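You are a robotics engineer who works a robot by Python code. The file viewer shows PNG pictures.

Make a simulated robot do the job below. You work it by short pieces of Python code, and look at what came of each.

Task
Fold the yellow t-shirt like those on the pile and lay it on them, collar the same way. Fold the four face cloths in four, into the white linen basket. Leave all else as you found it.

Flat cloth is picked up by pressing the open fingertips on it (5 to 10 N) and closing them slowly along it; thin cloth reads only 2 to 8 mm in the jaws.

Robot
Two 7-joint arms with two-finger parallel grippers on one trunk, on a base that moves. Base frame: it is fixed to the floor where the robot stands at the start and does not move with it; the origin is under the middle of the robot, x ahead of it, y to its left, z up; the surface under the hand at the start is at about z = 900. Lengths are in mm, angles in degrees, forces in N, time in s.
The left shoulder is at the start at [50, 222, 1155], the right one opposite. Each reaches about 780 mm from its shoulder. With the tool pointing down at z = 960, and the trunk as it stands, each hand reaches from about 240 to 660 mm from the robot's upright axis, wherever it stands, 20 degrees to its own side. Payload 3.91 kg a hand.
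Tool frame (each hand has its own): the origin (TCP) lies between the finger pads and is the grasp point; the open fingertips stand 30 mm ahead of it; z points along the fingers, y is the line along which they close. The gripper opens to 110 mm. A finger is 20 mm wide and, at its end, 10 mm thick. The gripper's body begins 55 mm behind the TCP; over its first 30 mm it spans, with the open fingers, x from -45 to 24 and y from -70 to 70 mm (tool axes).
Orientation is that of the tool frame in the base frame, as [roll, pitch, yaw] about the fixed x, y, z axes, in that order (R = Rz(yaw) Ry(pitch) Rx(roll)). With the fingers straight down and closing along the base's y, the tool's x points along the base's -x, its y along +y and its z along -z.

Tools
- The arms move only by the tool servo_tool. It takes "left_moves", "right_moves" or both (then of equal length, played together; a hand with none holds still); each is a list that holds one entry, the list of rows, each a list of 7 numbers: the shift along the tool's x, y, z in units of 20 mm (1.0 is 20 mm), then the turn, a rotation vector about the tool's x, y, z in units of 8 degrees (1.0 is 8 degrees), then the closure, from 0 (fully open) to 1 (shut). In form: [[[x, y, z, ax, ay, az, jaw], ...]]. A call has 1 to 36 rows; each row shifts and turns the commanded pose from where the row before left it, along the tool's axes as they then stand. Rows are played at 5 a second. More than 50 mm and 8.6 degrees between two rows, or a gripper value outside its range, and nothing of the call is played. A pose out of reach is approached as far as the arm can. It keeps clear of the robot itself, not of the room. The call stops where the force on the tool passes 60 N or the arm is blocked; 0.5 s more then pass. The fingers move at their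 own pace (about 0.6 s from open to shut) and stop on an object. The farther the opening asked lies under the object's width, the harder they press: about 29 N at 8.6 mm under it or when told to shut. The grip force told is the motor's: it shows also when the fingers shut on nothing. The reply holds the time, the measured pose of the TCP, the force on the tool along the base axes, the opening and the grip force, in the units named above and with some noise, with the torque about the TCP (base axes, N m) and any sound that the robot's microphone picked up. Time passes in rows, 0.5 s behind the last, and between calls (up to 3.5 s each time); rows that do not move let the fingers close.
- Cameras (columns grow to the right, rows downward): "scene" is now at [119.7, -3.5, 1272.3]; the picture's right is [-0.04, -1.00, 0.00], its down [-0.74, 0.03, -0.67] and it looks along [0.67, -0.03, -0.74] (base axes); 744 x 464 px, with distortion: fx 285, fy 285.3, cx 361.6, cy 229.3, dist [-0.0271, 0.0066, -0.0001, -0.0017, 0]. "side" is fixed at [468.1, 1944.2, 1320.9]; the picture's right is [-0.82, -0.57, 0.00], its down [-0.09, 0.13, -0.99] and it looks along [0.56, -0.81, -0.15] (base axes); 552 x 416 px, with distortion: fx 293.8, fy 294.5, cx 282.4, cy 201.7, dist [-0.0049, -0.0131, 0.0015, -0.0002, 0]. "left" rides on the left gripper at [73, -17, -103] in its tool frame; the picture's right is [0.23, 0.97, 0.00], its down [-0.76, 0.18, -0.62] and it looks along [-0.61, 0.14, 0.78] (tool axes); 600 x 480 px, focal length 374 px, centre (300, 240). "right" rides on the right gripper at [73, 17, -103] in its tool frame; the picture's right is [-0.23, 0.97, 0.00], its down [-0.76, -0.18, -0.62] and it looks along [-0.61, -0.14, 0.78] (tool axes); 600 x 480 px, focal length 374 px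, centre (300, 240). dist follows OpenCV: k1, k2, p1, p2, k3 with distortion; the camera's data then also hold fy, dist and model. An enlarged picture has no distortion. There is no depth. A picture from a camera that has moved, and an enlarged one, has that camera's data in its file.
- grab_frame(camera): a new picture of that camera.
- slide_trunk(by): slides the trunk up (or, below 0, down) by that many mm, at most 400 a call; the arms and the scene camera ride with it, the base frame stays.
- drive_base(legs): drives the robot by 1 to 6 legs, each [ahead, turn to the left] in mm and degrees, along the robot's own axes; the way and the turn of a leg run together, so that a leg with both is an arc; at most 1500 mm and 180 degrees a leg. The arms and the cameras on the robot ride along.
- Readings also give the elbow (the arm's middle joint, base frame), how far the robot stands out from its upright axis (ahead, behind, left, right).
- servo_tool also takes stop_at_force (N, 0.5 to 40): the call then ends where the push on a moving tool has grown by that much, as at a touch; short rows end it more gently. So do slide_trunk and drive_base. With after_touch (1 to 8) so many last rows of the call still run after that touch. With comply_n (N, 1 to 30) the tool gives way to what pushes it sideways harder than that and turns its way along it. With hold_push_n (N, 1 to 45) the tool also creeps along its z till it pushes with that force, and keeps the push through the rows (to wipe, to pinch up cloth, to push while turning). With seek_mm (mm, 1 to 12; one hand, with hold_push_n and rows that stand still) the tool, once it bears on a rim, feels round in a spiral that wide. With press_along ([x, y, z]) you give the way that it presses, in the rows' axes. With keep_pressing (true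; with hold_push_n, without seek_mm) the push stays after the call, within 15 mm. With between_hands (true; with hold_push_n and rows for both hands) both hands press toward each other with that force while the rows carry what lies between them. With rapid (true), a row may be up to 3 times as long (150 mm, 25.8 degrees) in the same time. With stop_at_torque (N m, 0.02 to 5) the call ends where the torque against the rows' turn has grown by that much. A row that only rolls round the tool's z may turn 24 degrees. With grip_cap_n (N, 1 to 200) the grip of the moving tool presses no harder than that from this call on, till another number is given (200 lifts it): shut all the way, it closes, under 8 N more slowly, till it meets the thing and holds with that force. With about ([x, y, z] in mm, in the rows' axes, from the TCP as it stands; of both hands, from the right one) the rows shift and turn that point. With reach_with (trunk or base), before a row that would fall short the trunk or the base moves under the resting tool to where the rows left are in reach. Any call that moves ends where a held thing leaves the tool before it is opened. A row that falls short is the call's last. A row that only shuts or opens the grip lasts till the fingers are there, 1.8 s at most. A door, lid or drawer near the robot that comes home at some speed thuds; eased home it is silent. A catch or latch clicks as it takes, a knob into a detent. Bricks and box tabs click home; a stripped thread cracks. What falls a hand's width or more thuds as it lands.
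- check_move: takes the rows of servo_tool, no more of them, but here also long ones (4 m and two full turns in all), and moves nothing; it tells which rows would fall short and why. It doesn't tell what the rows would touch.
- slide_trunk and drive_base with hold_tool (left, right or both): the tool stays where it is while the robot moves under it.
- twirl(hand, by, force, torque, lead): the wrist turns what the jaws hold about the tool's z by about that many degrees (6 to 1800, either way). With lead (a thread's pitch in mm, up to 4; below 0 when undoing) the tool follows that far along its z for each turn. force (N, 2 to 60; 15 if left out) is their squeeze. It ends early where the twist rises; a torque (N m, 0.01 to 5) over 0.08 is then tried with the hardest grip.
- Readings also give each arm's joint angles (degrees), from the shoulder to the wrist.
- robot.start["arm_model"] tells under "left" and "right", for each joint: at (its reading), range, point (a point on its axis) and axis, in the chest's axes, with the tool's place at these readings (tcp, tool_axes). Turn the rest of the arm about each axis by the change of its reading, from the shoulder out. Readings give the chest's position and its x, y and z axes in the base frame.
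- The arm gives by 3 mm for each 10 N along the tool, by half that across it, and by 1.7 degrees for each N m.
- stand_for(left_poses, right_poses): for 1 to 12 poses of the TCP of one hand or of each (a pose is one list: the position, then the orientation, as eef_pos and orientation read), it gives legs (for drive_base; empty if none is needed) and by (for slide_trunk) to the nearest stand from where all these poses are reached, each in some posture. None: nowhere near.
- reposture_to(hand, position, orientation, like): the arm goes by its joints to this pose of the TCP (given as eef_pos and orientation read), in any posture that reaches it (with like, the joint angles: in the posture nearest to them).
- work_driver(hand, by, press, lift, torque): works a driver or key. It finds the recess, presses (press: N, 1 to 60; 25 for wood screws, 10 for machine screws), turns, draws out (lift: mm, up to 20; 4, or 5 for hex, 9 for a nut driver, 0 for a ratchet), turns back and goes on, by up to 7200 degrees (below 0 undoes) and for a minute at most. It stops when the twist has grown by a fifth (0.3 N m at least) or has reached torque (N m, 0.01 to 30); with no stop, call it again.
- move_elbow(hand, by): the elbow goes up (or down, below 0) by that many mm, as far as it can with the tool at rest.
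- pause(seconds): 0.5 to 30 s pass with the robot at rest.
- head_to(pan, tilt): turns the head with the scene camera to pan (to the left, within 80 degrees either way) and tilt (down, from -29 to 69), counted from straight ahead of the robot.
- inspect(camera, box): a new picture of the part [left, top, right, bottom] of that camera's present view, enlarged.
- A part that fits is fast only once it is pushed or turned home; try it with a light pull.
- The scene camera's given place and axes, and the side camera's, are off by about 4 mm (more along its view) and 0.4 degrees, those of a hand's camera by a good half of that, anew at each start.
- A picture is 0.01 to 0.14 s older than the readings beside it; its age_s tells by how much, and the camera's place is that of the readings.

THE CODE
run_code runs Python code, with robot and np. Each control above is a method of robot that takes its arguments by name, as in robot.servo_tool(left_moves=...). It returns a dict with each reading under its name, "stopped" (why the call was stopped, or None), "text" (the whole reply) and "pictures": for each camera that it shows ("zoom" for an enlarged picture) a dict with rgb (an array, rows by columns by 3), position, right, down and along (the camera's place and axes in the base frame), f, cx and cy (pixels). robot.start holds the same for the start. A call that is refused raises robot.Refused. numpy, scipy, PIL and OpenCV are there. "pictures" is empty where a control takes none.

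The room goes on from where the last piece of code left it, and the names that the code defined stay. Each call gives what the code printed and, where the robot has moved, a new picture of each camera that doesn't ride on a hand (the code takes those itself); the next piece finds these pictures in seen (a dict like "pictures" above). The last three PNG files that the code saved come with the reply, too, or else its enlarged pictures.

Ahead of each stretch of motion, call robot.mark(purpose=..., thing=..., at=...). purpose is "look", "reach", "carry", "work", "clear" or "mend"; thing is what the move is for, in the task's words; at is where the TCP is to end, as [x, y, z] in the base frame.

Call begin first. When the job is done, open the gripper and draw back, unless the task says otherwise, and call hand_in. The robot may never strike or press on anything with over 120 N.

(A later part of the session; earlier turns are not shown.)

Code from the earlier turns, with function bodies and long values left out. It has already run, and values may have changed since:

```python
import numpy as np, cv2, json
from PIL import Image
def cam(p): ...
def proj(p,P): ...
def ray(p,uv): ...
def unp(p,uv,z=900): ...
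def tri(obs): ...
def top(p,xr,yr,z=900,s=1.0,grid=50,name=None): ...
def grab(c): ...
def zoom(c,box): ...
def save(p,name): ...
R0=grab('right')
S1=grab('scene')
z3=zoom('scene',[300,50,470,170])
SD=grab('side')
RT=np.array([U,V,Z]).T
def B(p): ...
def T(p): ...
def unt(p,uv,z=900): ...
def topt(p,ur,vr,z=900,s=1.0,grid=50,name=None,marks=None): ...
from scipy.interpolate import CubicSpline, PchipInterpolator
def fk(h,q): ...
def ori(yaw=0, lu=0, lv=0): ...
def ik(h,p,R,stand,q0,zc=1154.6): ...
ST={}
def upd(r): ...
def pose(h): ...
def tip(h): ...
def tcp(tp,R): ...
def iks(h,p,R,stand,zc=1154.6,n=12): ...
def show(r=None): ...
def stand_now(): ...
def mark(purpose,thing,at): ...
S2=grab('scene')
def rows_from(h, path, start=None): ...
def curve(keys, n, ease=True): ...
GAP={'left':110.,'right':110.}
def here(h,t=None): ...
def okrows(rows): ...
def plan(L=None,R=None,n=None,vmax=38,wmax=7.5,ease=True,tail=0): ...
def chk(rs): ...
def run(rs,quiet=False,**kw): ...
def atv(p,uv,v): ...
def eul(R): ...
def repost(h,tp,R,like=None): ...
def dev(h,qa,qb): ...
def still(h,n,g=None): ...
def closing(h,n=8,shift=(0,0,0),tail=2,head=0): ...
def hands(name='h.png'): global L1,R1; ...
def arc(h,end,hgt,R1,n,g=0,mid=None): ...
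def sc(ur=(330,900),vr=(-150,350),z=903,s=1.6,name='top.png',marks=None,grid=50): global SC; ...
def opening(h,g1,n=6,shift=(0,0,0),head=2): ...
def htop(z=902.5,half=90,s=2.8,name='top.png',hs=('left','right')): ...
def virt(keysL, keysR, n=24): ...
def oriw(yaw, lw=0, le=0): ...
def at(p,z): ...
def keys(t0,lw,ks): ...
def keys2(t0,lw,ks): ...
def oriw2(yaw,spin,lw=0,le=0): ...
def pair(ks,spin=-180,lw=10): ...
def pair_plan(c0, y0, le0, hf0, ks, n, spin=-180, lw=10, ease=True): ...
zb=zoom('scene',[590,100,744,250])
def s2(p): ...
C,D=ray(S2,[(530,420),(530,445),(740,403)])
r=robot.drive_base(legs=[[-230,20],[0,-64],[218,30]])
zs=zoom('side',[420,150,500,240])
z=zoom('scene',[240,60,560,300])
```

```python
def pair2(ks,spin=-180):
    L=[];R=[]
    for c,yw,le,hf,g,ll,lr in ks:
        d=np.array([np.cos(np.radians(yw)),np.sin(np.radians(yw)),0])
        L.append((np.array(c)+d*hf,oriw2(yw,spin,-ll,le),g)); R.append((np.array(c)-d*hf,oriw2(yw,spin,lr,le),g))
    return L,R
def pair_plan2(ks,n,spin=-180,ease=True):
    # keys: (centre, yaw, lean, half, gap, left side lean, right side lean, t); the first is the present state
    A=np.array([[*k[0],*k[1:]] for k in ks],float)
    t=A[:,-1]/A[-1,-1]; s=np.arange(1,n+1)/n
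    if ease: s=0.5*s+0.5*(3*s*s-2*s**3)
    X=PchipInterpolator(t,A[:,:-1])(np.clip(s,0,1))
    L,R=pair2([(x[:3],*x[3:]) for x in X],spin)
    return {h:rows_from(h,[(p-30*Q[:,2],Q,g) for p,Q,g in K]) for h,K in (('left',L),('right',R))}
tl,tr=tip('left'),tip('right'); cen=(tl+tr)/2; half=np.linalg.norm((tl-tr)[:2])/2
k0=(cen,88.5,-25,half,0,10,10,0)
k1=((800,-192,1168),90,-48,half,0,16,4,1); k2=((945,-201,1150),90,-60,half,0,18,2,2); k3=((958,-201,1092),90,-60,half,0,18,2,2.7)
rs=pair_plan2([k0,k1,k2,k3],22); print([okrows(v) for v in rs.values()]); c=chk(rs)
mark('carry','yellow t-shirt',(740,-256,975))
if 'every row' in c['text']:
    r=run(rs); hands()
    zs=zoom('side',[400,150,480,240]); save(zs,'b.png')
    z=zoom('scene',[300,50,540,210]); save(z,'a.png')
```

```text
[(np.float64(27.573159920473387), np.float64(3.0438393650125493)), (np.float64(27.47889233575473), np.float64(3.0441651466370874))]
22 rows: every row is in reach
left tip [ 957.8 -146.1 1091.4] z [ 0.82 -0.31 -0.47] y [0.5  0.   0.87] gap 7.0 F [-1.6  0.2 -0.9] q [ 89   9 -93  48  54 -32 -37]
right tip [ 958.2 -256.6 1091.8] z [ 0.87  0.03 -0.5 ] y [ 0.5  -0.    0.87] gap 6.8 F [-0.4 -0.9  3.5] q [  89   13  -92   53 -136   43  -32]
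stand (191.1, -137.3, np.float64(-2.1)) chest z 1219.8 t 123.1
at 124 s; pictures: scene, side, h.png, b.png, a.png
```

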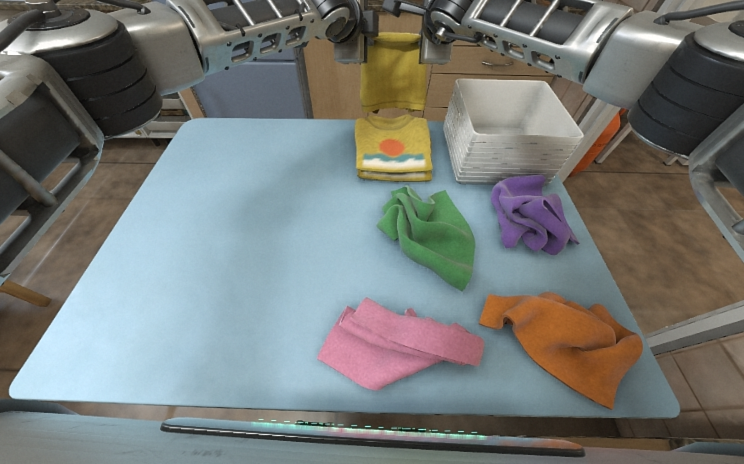

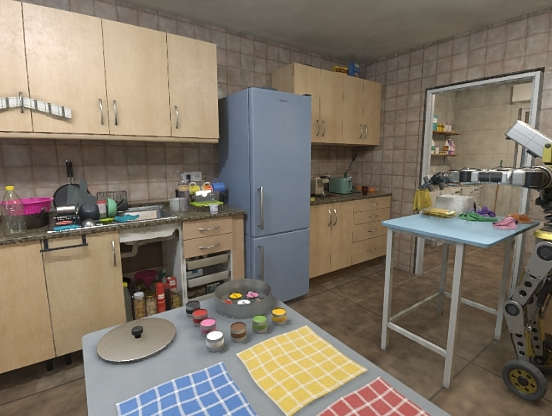

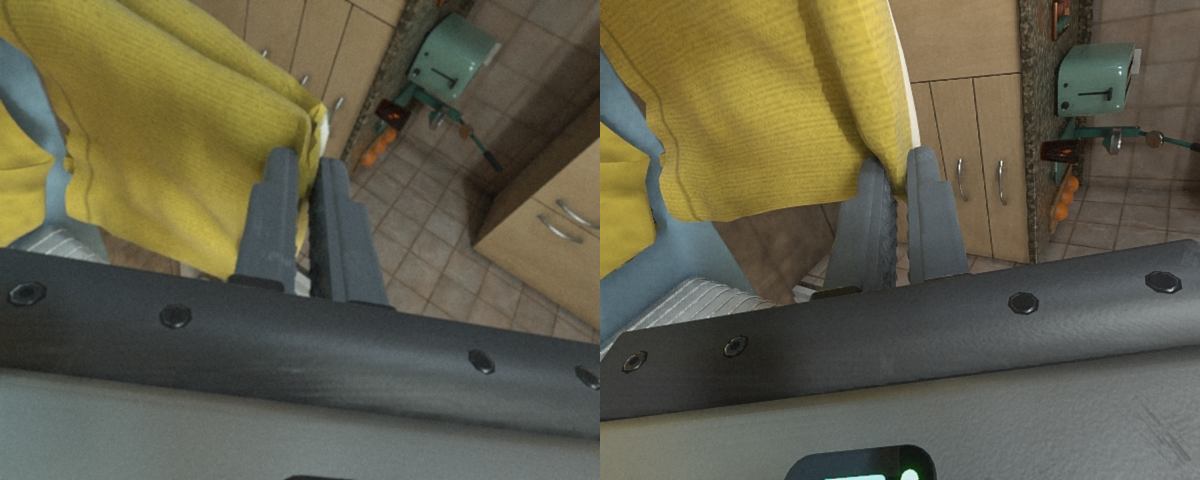

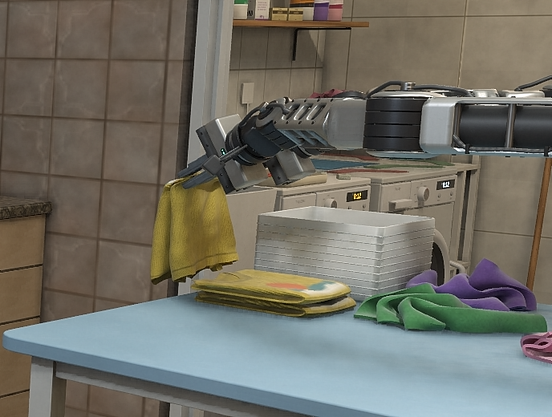

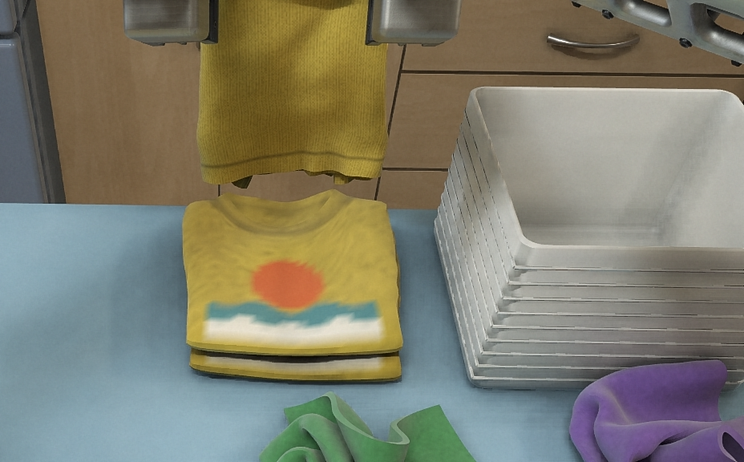

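```python
k0=((958,-201,1092),90,-60,half,0,18,2,0)
ks=[k0,((956,-201,1068),90,-60,half,0,18,2,0.8),((915,-201,1049),90,-56,half,0,18,2,2),((855,-201,1013),90,-49,half,0,18,2,3.6),((800,-201,976),90,-42,half,0,18,2,5.1),((762,-201,955),90,-36,half,0,18,2,6.3)]
rs=pair_plan2(ks,20); print([okrows(v) for v in rs.values()]); c=chk(rs)
if 'every row' in c['text']:
    r=run(rs); hands()
    zs=zoom('side',[400,170,480,240]); save(zs,'b.png')
    z=zoom('scene',[310,90,490,200]); save(z,'a.png')
```

```text
[(np.float64(16.782521145525187), np.float64(1.7992613595584162)), (np.float64(16.739572276495), np.float64(1.7995101555701207))]
20 rows: every row is in reach
left tip [ 761.8 -145.3  956.3] z [ 0.56 -0.31 -0.77] y [0.81 0.   0.59] gap 7.2 F [-1.3  0.3  0.5] q [ 82  26 -97  93  50 -53 -11]
right tip [ 761.8 -257.   956.3] z [ 0.59  0.03 -0.81] y [0.81 0.01 0.59] gap 6.8 F [0.2 1.1 3.4] q [  84   32  -98   96 -131   64  -16]
stand (191.1, -137.3, np.float64(-2.1)) chest z 1220.6 t 128.6
at 129 s; pictures: scene, side, h.png, b.png, a.png
```

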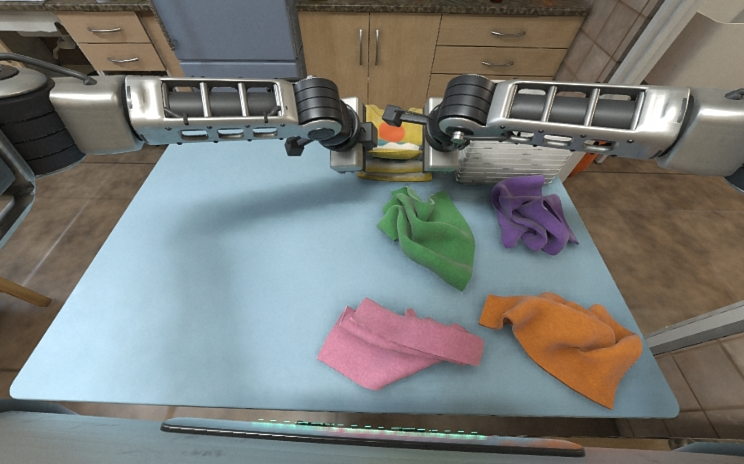

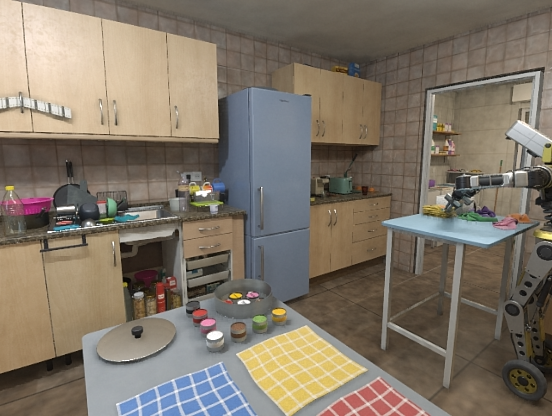

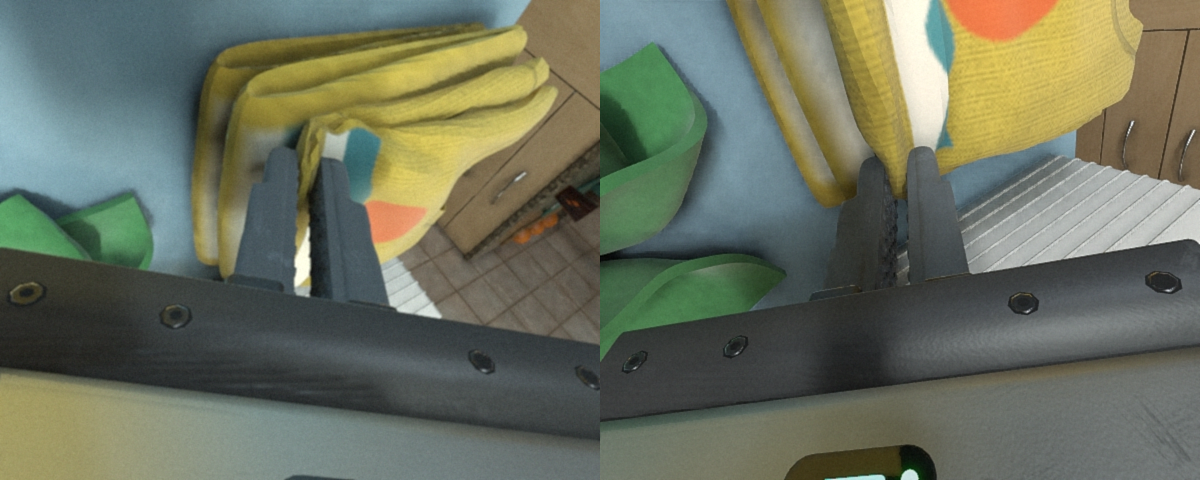

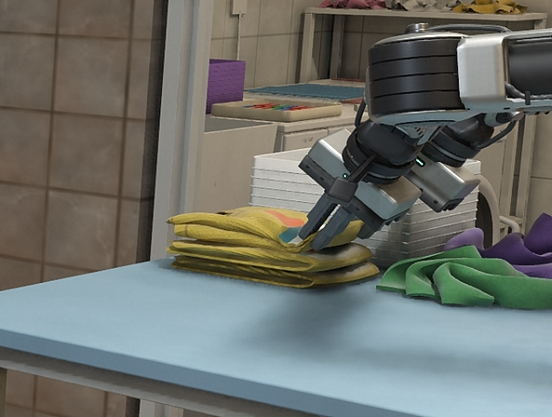

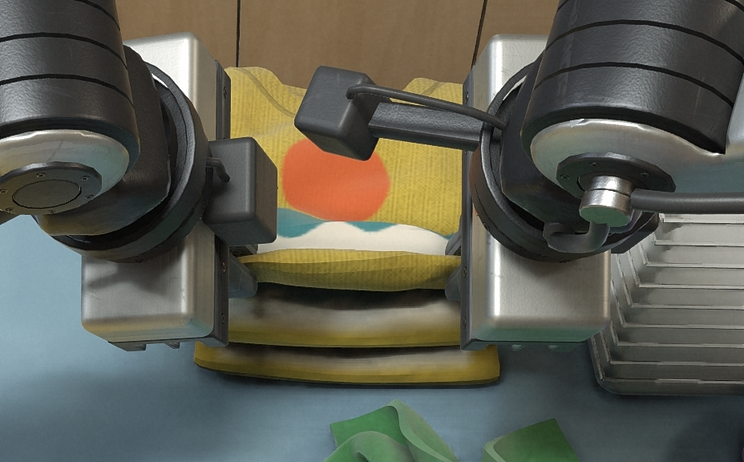

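```python
mark('clear','yellow t-shirt',(600,-330,1080))
k0=((762,-201,956),90,-36,half,7,18,2,0)
ks=[k0,((759,-201,955),90,-36,half,24,18,2,1.6),((728,-201,962),90,-34,half+3,28,18,2,3.6),((690,-201,1005),90,-22,half+25,36,12,2,6)]
rs=pair_plan2(ks,9,ease=False); c=chk(rs)
if 'every row' in c['text']:
    r=run(rs); hands()
    zs=zoom('side',[400,170,480,240]); save(zs,'b.png')
    z=zoom('scene',[310,90,490,200]); save(z,'a.png')
```

```text
9 rows: every row is in reach
left tip [ 690.  -120.  1004.7] z [ 0.36 -0.21 -0.91] y [ 0.93 -0.    0.37] gap 36.2 F [-1.2  0.5 -0.3] q [ 91  29 -94 104  71 -70 -12]
right tip [ 689.9 -282.1 1004.1] z [ 0.37  0.03 -0.93] y [0.93 0.   0.37] gap 35.8 F [-0.1 -1.6  1.6] q [  91   39  -94  107 -110   76  -22]
stand (191.1, -137.3, np.float64(-2.1)) chest z 1219.4 t 131.4
at 131 s; pictures: scene, side, h.png, b.png, a.png
```

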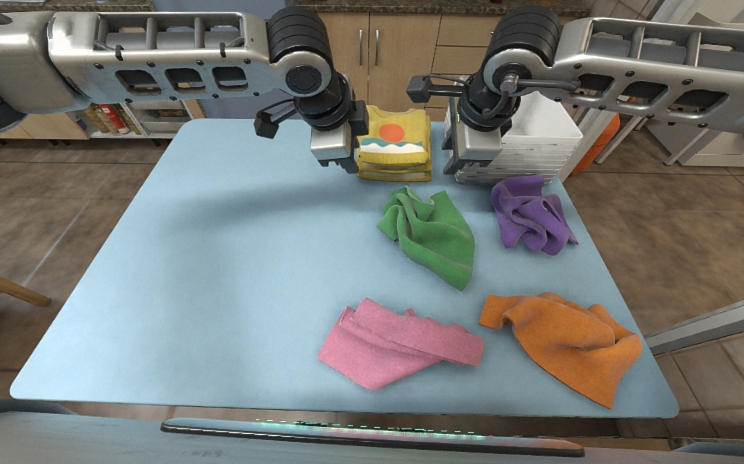

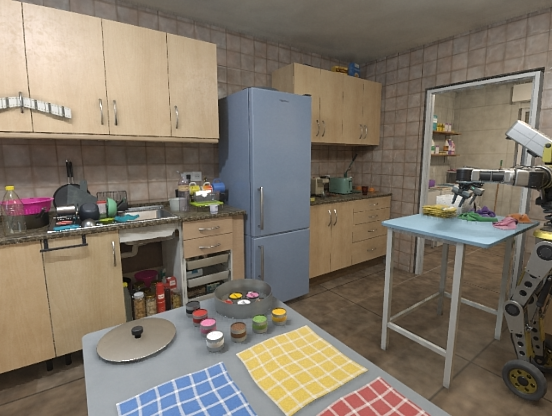

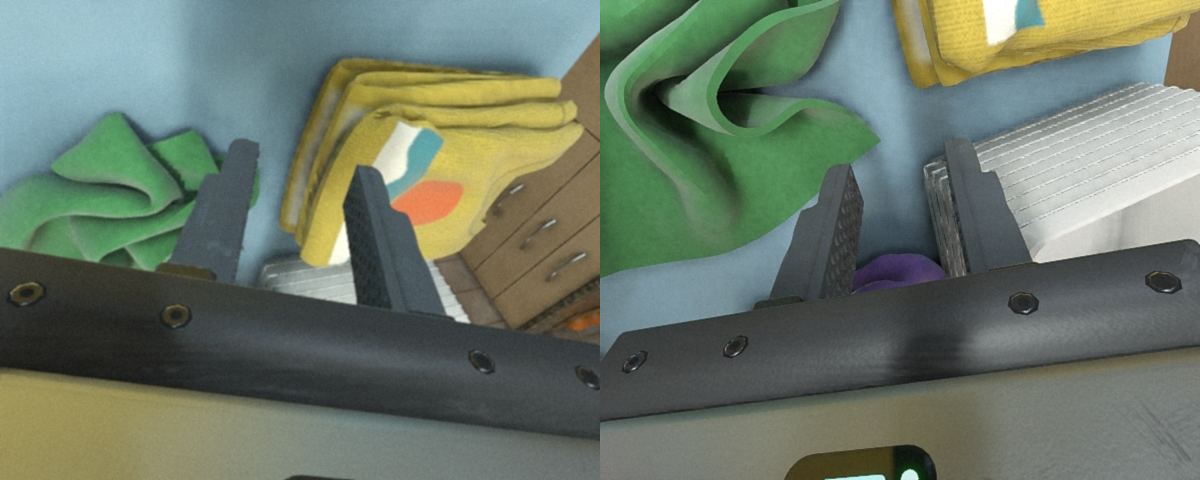

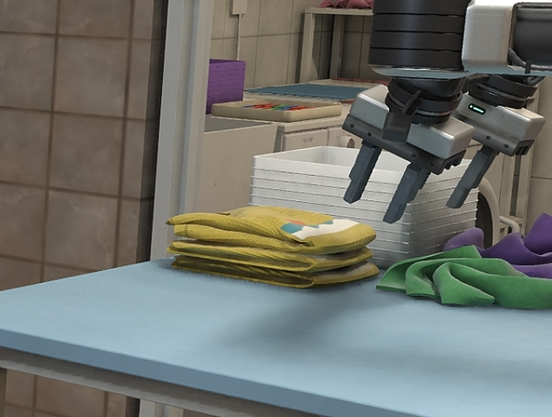

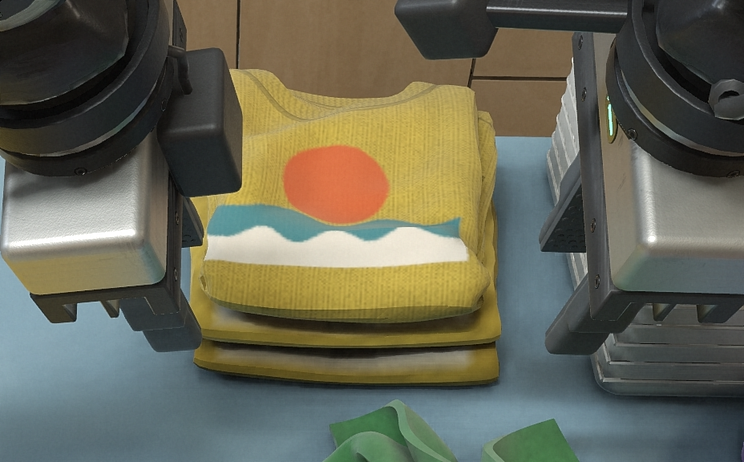

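```python
ZP=zoom('scene',[305,280,495,400]); save(ZP,'a.png')
ZO=zoom('scene',[465,280,665,415]); save(ZO,'b.png')
ZG=zoom('scene',[345,175,525,295]); save(ZG,'c.png')
```

```text
at 131 s; pictures: a.png, b.png, c.png
```

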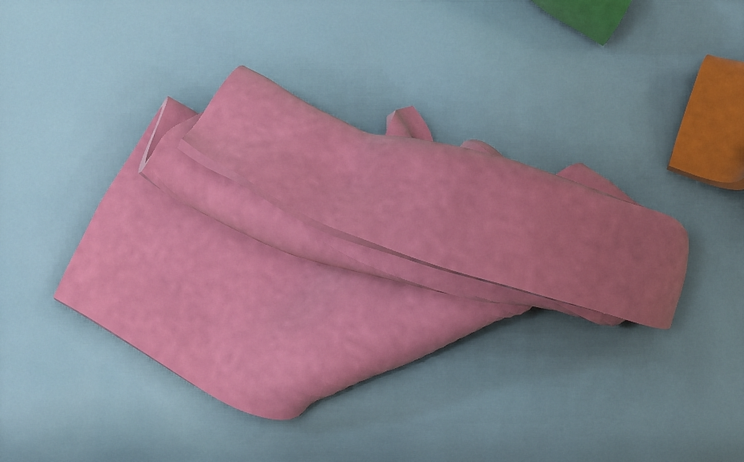

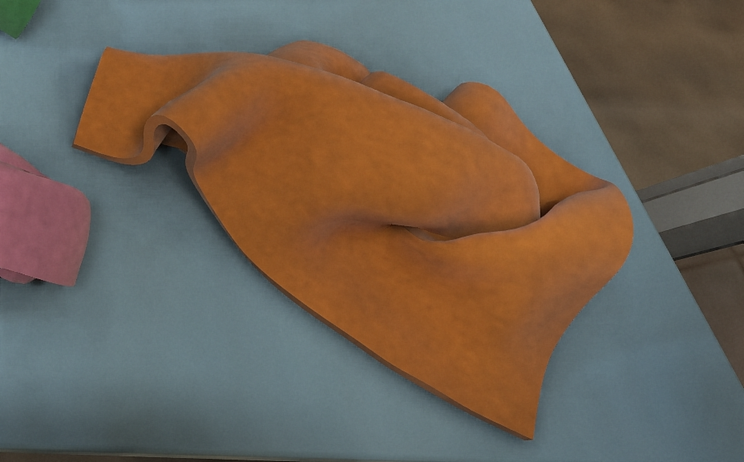

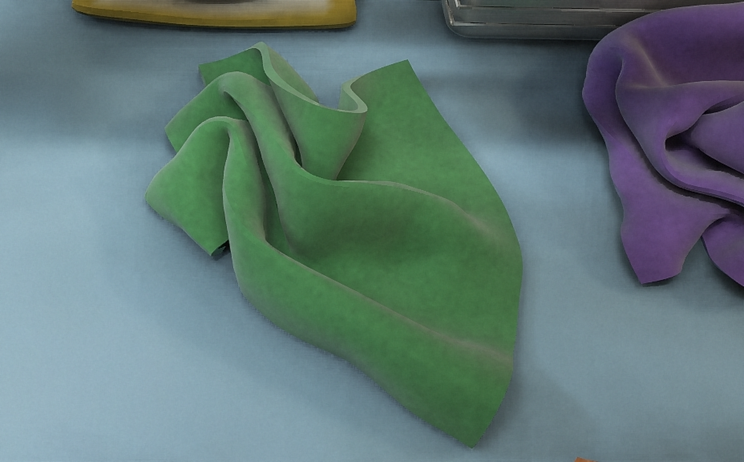

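```python
ZV=zoom('scene',[470,165,610,262]); save(ZV,'a.png')
sc(ur=(310,780),vr=(-580,20),z=908,s=2)
zs=zoom('side',[465,195,545,240]); save(zs,'b.png')
```

```text
at 131 s; pictures: a.png, top.png, b.png
```

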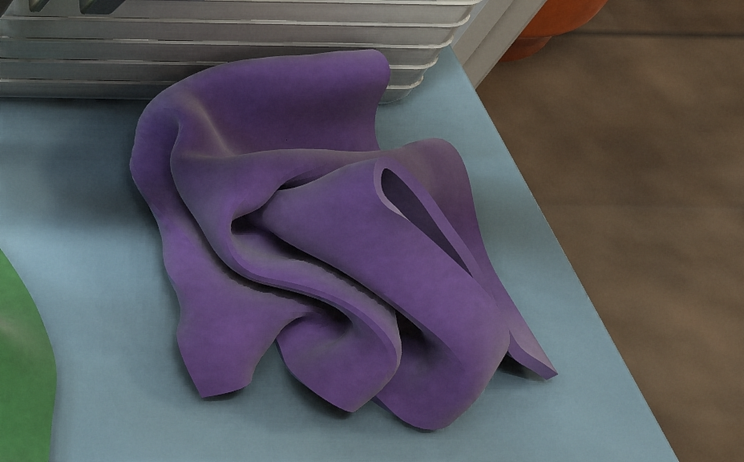

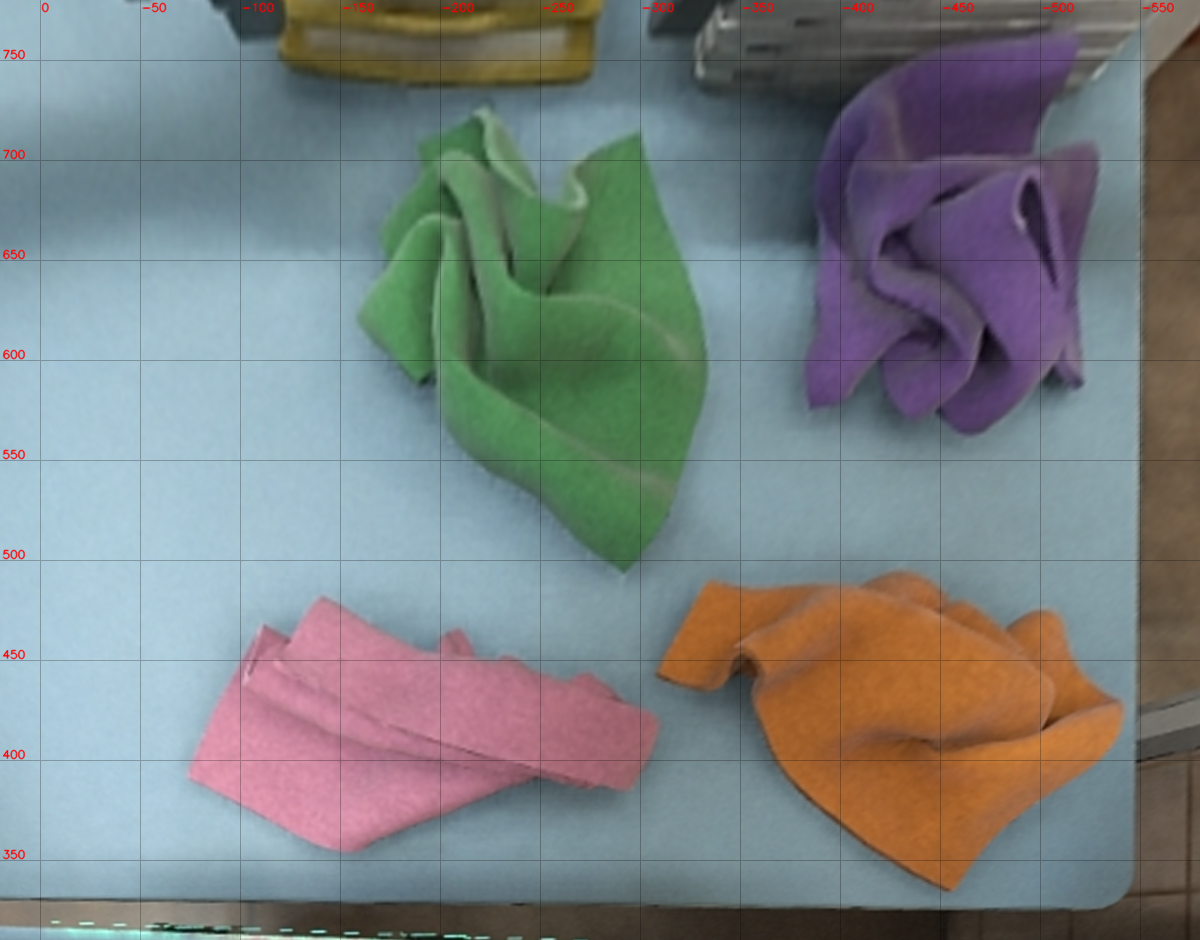

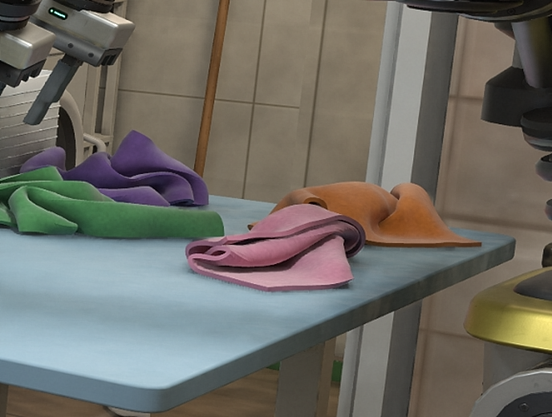

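```python
def crop(p,c,half=60,k=5,marks=None):
    # enlarged crop of a stored picture round table point c; returns a picture dict without distortion
    C=np.array(p['position'],float); a=B(c)-C; d=np.linalg.norm(a); a/=d
    rgt=np.cross(a,[0,0,1.]); 
    if np.linalg.norm(rgt)<0.2: rgt=np.array(p['right'],float)-a*(np.array(p['right'],float)@a)
    rgt/=np.linalg.norm(rgt); dn=np.cross(a,rgt); N=600; f=N/2*d/half
    y,x=np.mgrid[0:N,0:N]; P=C+100*(a+((x.ravel()-N/2)/f)[:,None]*rgt+((y.ravel()-N/2)/f)[:,None]*dn)
    uv=proj(p,P).astype(np.float32)
    im=cv2.remap(np.ascontiguousarray(p['rgb']),uv[:,0].reshape(N,N),uv[:,1].reshape(N,N),cv2.INTER_CUBIC)
    return dict(rgb=im,position=C,right=rgt,down=dn,along=a,f=f,cx=N/2,cy=N/2)
def side_by(ps,name): Image.fromarray(np.hstack([p['rgb'] for p in ps])).save(name)
cg=(600,-250,915)
G0=crop(R0,cg,140); G1=crop(S1,cg,140); G2=crop(S2,cg,140); G3=crop(ZG,cg,140)
side_by([G0,G1],'a.png'); side_by([G2,G3],'b.png')
zs=zoom('side',[470,203,506,228]); save(zs,'c.png')
```

```text
at 131 s; pictures: a.png, b.png, c.png
```

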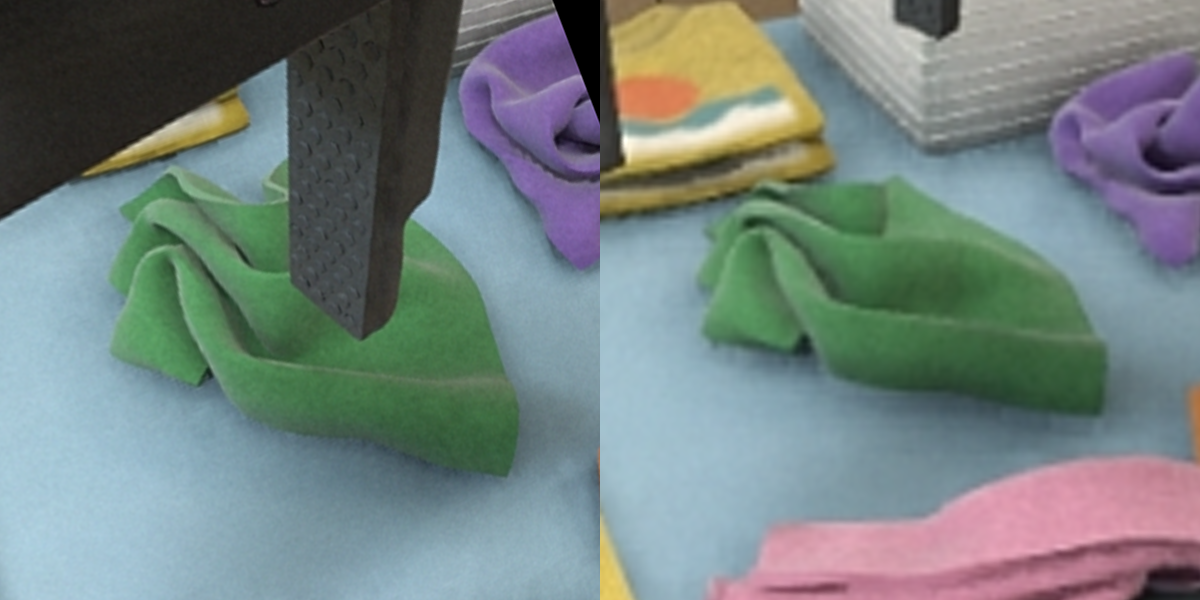

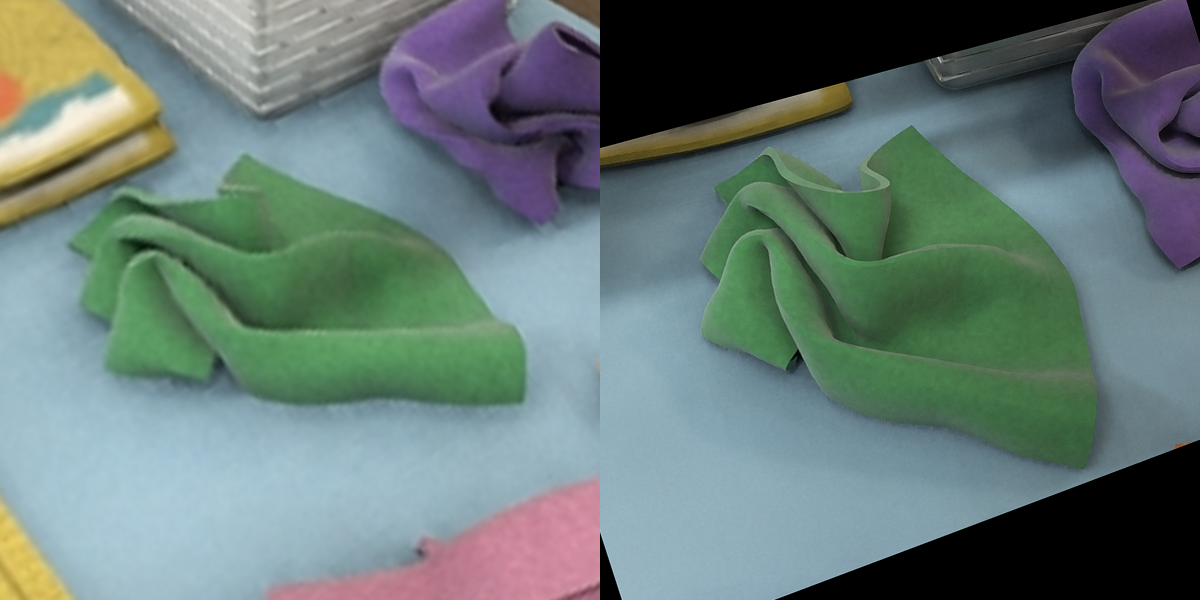

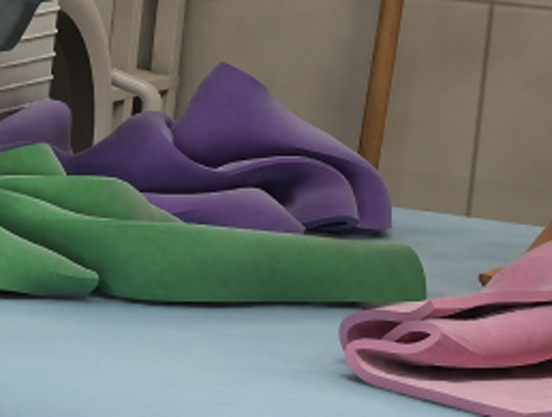

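```python
print('pink corner',unt(ZP,[(55,298),(130,165),(250,412)],904))
print('orange edge',unt(ZO,[(75,145),(140,158)],904),unt(ZO,[(160,115)],930),unt(ZO,[(195,175),(260,265),(400,370),(530,437)],906))
cA=np.array([391,-78,904.]); d1=np.array([0.87,-0.49,0]); d2=np.array([-0.49,-0.87,0])
pP=cA+d1*14+d2*31; print(pP)
yw=np.degrees(np.arctan2(d1[1],d1[0])); print(yw)
for lw in (0,-10,-20):
    L=[((520,-100,1010),oriw2(yw-25,0,lw/2),40,1),(at(pP,960),oriw2(yw,0,lw),38,1.7),(at(pP,904),oriw2(yw,0,lw),38,2.1)]
    rs=plan(L=L); print(lw,end=' '); c=chk(rs)
```

```text
pink corner [[ 391.9  -73.7  904. ]
 [ 440.9  -98.   904. ]
 [ 356.3 -145.4  904. ]]
orange edge [[ 443.6 -310.8  904. ]
 [ 438.3 -338.6  904. ]] [[ 448.8 -339.8  930. ]] [[ 430.6 -359.9  906. ]
 [ 394.2 -376.   906. ]
 [ 356.6 -417.9  906. ]
 [ 335.  -457.6  906. ]]
[ 387.99 -111.83  904.  ]
-29.389011466320344
0 18 rows: left hand would fall short: row 18 (row 18: the arm would meet the robot's body; short by 8.0 mm and 0.0 degrees; the last pose is in reach with the trunk moved by -50.0 mm; with reach_with the robot looks for a place from which the rows are in reach)
-10 18 rows: every row is in reach
-20 18 rows: every row is in reach
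at 131 s; pictures: scene, side
```

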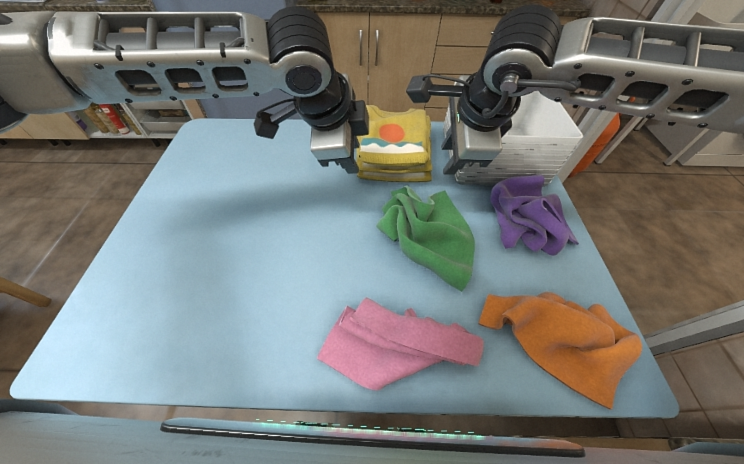

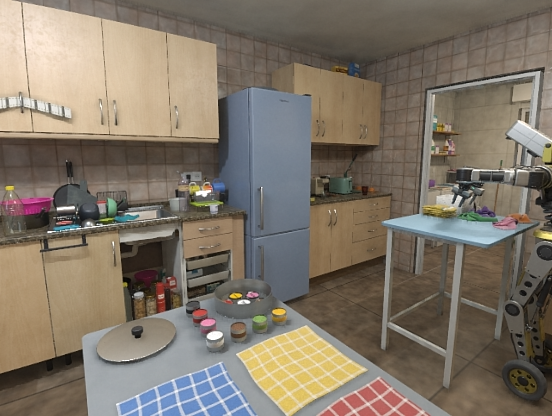

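```python
mark('reach','pink face cloth',at(pP,955))
RP=oriw2(yw,0,-12)
rs=plan(L=[((520,-100,1010),oriw2(yw-25,0,-5),40,1),(at(pP+d1*12,965),RP,38,1.7),(at(pP+d1*4,925),RP,38,2.0)],wmax=8.4); c=chk(rs)
if 'every row' in c['text']:
    r=run(rs); hands(); htop(z=904,hs=('left',))
```

```text
15 rows: every row is in reach
left tip [ 391.6 -113.3  925. ] z [-0.18  0.1  -0.98] y [0.49 0.87 0.  ] gap 39.2 F [-0.6  0.2  0.9] q [  83   14 -102  128   88  -84   86]
right tip [ 690.4 -281.8 1004.3] z [ 0.38  0.04 -0.93] y [0.93 0.   0.38] gap 35.8 F [ 1.1 -1.2  1.1] q [  91   39  -94  107 -110   76  -22]
stand (191.1, -137.3, np.float64(-2.1)) chest z 1218.9 t 134.8
at 135 s; pictures: scene, side, h.png, top.png
```

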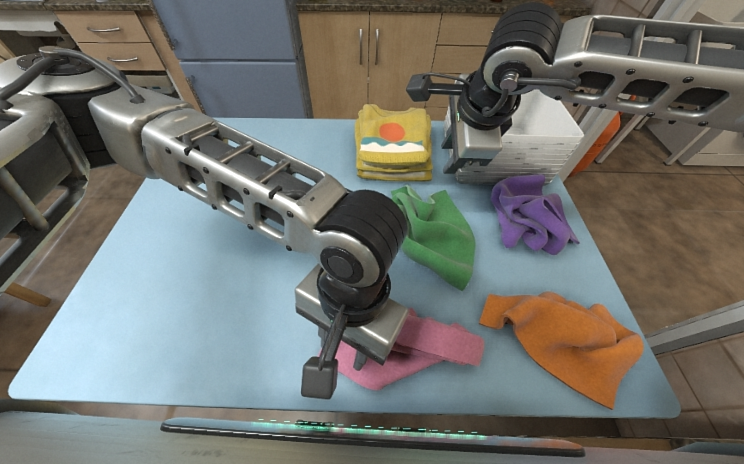

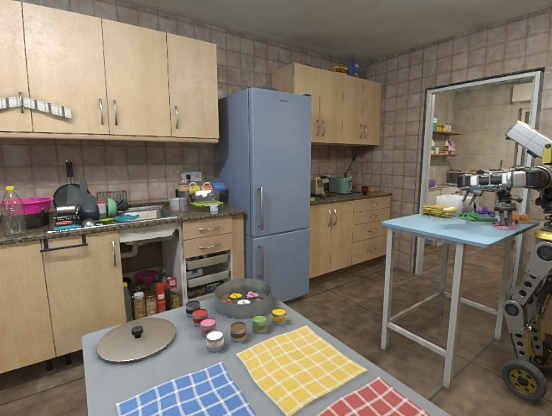

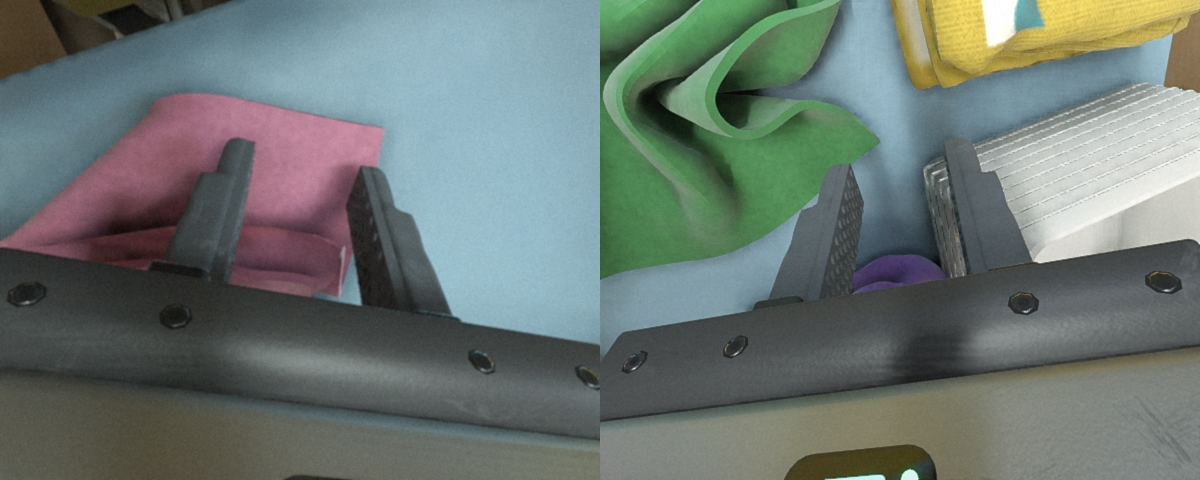

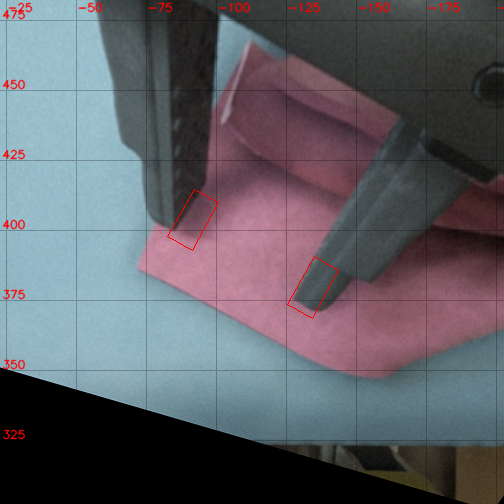

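```python
pP=np.array([386,-72,904.])+d1*15+d2*29
mark('work','pink face cloth, pinch a corner',at(pP,934))
run(plan(L=[(at(pP+d1*1,909),RP,GAP['left'])],n=3),quiet=True)
r=run({'left':closing('left',7,head=4)},hold_push_n=7)
print(ST['left_finger_force']); hands()
```

```text
left tip [ 384.1 -105.8  904.9] z [-0.18  0.1  -0.98] y [ 0.49  0.87 -0.  ] gap 7.2 F [ 0.5 -0.2  8.5] q [  81   15 -105  128   84  -82   87]
right tip [ 690.  -282.1 1004.6] z [ 0.38  0.04 -0.93] y [0.93 0.   0.38] gap 35.8 F [ 1.1 -1.2  1.1] q [  91   39  -94  107 -110   76  -22]
stand (191.1, -137.3, np.float64(-2.1)) chest z 1218.9 t 144.5
4.2
at 145 s; pictures: scene, side, h.png
```

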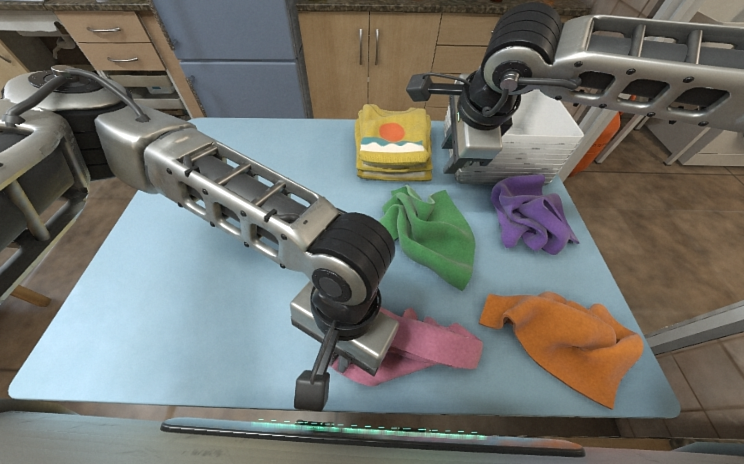

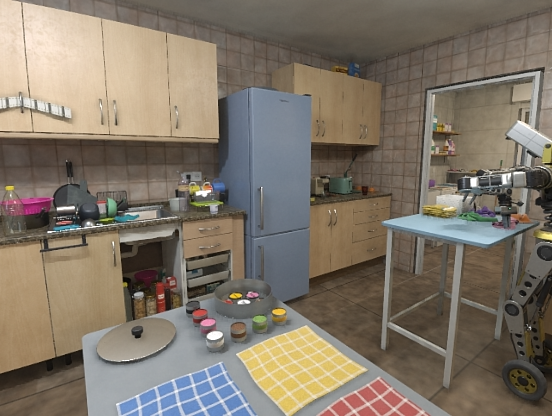

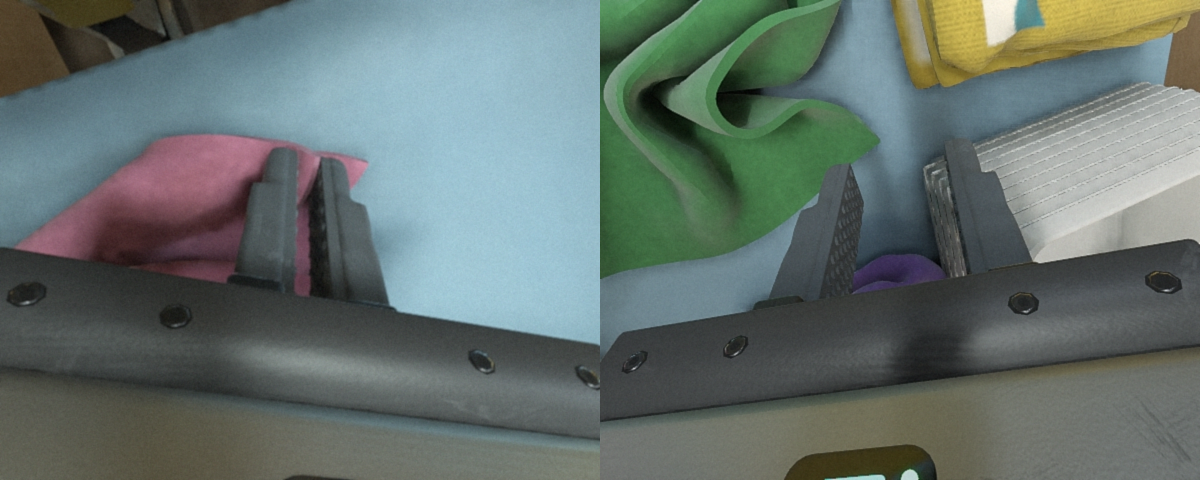

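```python
print(r['text'])
g=robot.grab_frame(camera='left'); print({k:v for k,v in g.items() if k not in('pictures',)})
z=zoom('left',[220,90,400,234]); save(z,'a.png')
z=zoom('side',[490,205,526,230]); save(z,'b.png')
```

```text
time_s: 144.5
left_eef_pos: [332.9, -229.8, 934.2]
left_orientation: [-179.9, -12.1, 131.5]
left_ft_force: [0.4, -0.3, 8.5]
left_mean force: [0.02, -0.29, 6.66]
left_ft_torque: [-0.09, -0.08, 0.16]
left_finger_gap: 7.2
left_finger_force: 4.2
left_joint angles: [80.8, 15.3, -105.4, 128.3, 84.1, -82.2, 86.6]
left_elbow: [554.0, -51.0, 1167.0]
right_eef_pos: [549.6, -488.7, 1032.4]
right_orientation: [157.9, -1.9, 71.8]
right_ft_force: [0.6, -1.5, 1.1]
right_mean force: [0.56, -1.5, 1.11]
right_ft_torque: [0.09, 0.09, 0.05]
right_finger_gap: 35.8
right_finger_force: 0.1
right_joint angles: [91.3, 39.3, -93.6, 107.0, -109.5, 76.4, -22.1]
right_elbow: [268.0, -666.0, 1223.0]
left joints allow a turn about the tool's z of: [260.0, -90.0]
trunk travel left (down, up): [-462.0, 21.0]
robot x, y, heading: [136.0, -192.0, -21.1]
stands out: [530.0, 290.0, 350.0, 460.0]
chest position: [136.9, -192.0, 1218.9]
chest axes: [[0.9326, -0.3609, 0.0003], [0.3609, 0.9326, 0.0001], [-0.0003, 0.0, 1.0]]
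head pan, tilt: [3.1, 53.9]
stops so far: 1
{'stopped': None, 'text': 'taken', 'taken': ''}
at 145 s; pictures: a.png, b.png
```

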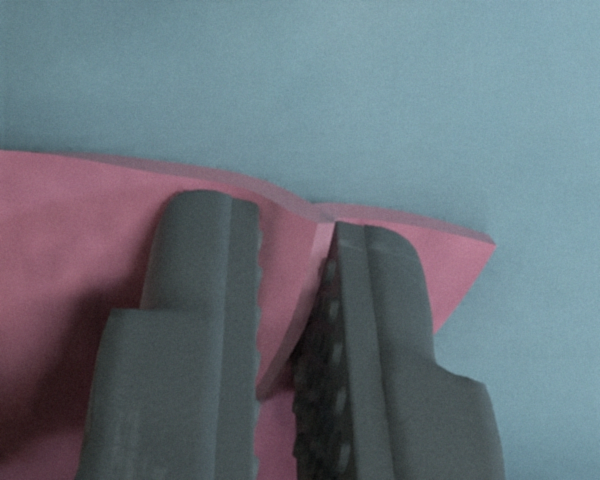

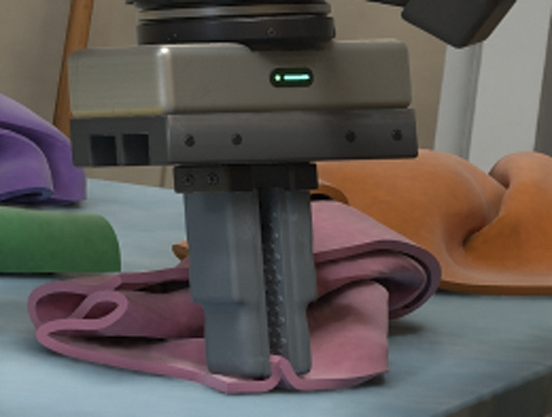

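```python
mark('carry','pink face cloth, lift by a corner',(560,-40,1320))
t0=tip('left')
rs=plan(L=[(t0+np.array([2,0,6]),RP,0,1),(t0+np.array([25,-5,70]),oriw2(yw-8,0,-12),0,3)],n=5,ease=False); c=chk(rs)
r=run(rs); print(ST['left_finger_force']); hands()
z=zoom('side',[480,195,536,235]); save(z,'b.png')
```

```text
5 rows: every row is in reach
left tip [ 409.  -109.8  973.5] z [-0.17  0.13 -0.98] y [ 0.6  0.8 -0. ] gap 3.8 F [-0.3  0.3  0.1] q [ 89  16 -96 127  97 -89  76]
right tip [ 690.2 -282.  1004.5] z [ 0.38  0.04 -0.93] y [0.93 0.   0.38] gap 35.8 F [ 1.  -1.3  1.1] q [  91   39  -94  107 -110   76  -22]
stand (191.1, -137.3, np.float64(-2.1)) chest z 1218.8 t 146.1
28.8
at 146 s; pictures: scene, side, h.png, b.png
```

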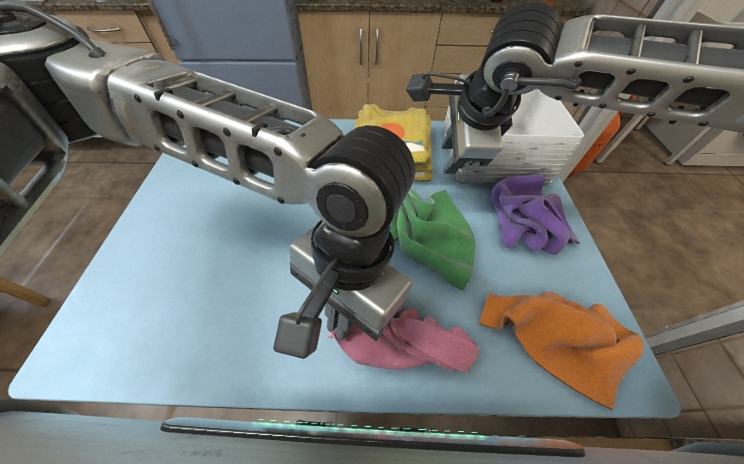

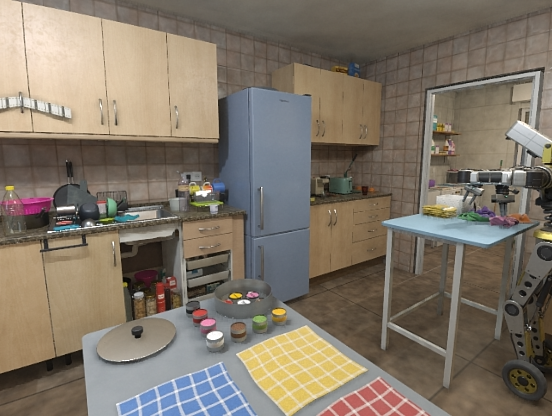

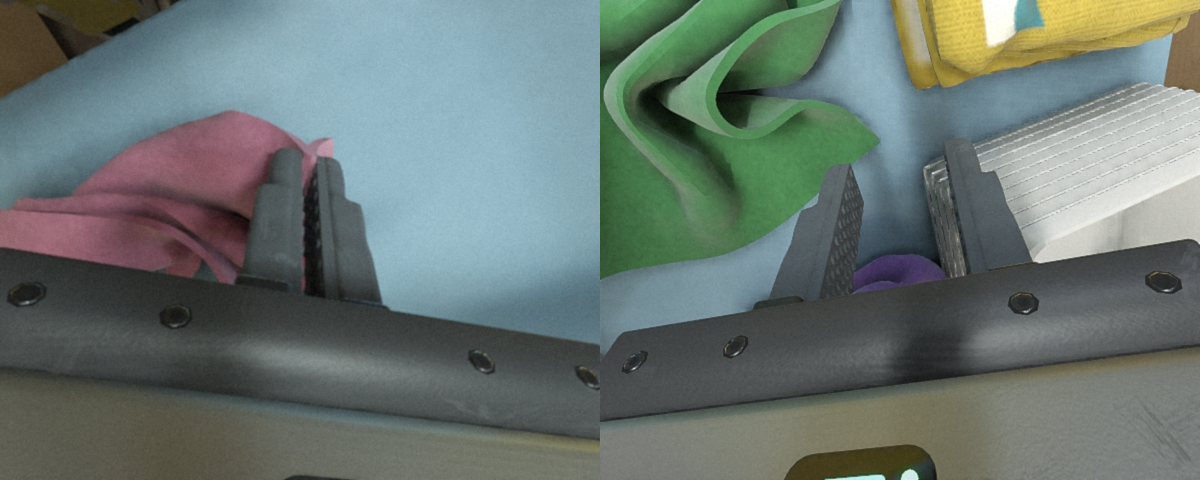

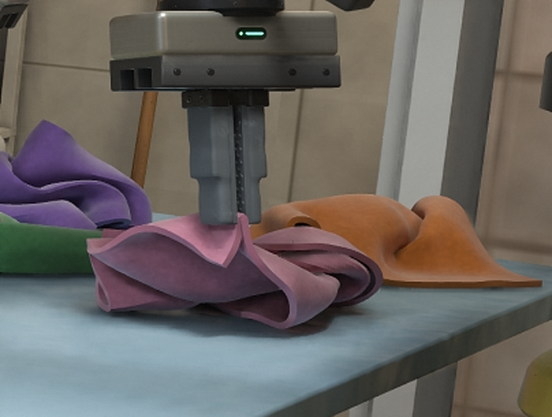

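```python
for lw,le in ((25,10),(35,15),(40,25)):
    L=[((470,-100,1120),oriw2(-60,0,lw*0.4,le*0.4),0,1),((560,-70,1265),oriw2(-90,0,lw,le),0,2.2)]
    rs=plan(L=L,vmax=30); print(lw,le,end=' '); c=chk(rs)
    if 'every row' in c['text']: break
if 'every row' in c['text']:
    r=run(rs); hands()
    ZS=zoom('side',[435,140,515,230]); save(ZS,'b.png')
    ZC=zoom('scene',[220,20,560,330]); save(ZC,'a.png')
```

```text
25 10 14 rows: every row is in reach
left tip [ 560.1  -70.3 1264.4] z [ 0.16 -0.42 -0.89] y [ 0.98 -0.    0.17] gap 3.8 F [-1.4  0.4 -1.7] q [ 103   39  -54  109  112 -100  -10]
right tip [ 690.1 -281.9 1004.5] z [ 0.38  0.04 -0.93] y [0.93 0.   0.38] gap 35.8 F [ 0.5 -1.4  1.5] q [  91   39  -94  107 -110   76  -22]
stand (191.1, -137.3, np.float64(-2.1)) chest z 1218.7 t 149.8
at 150 s; pictures: scene, side, h.png, b.png, a.png
```

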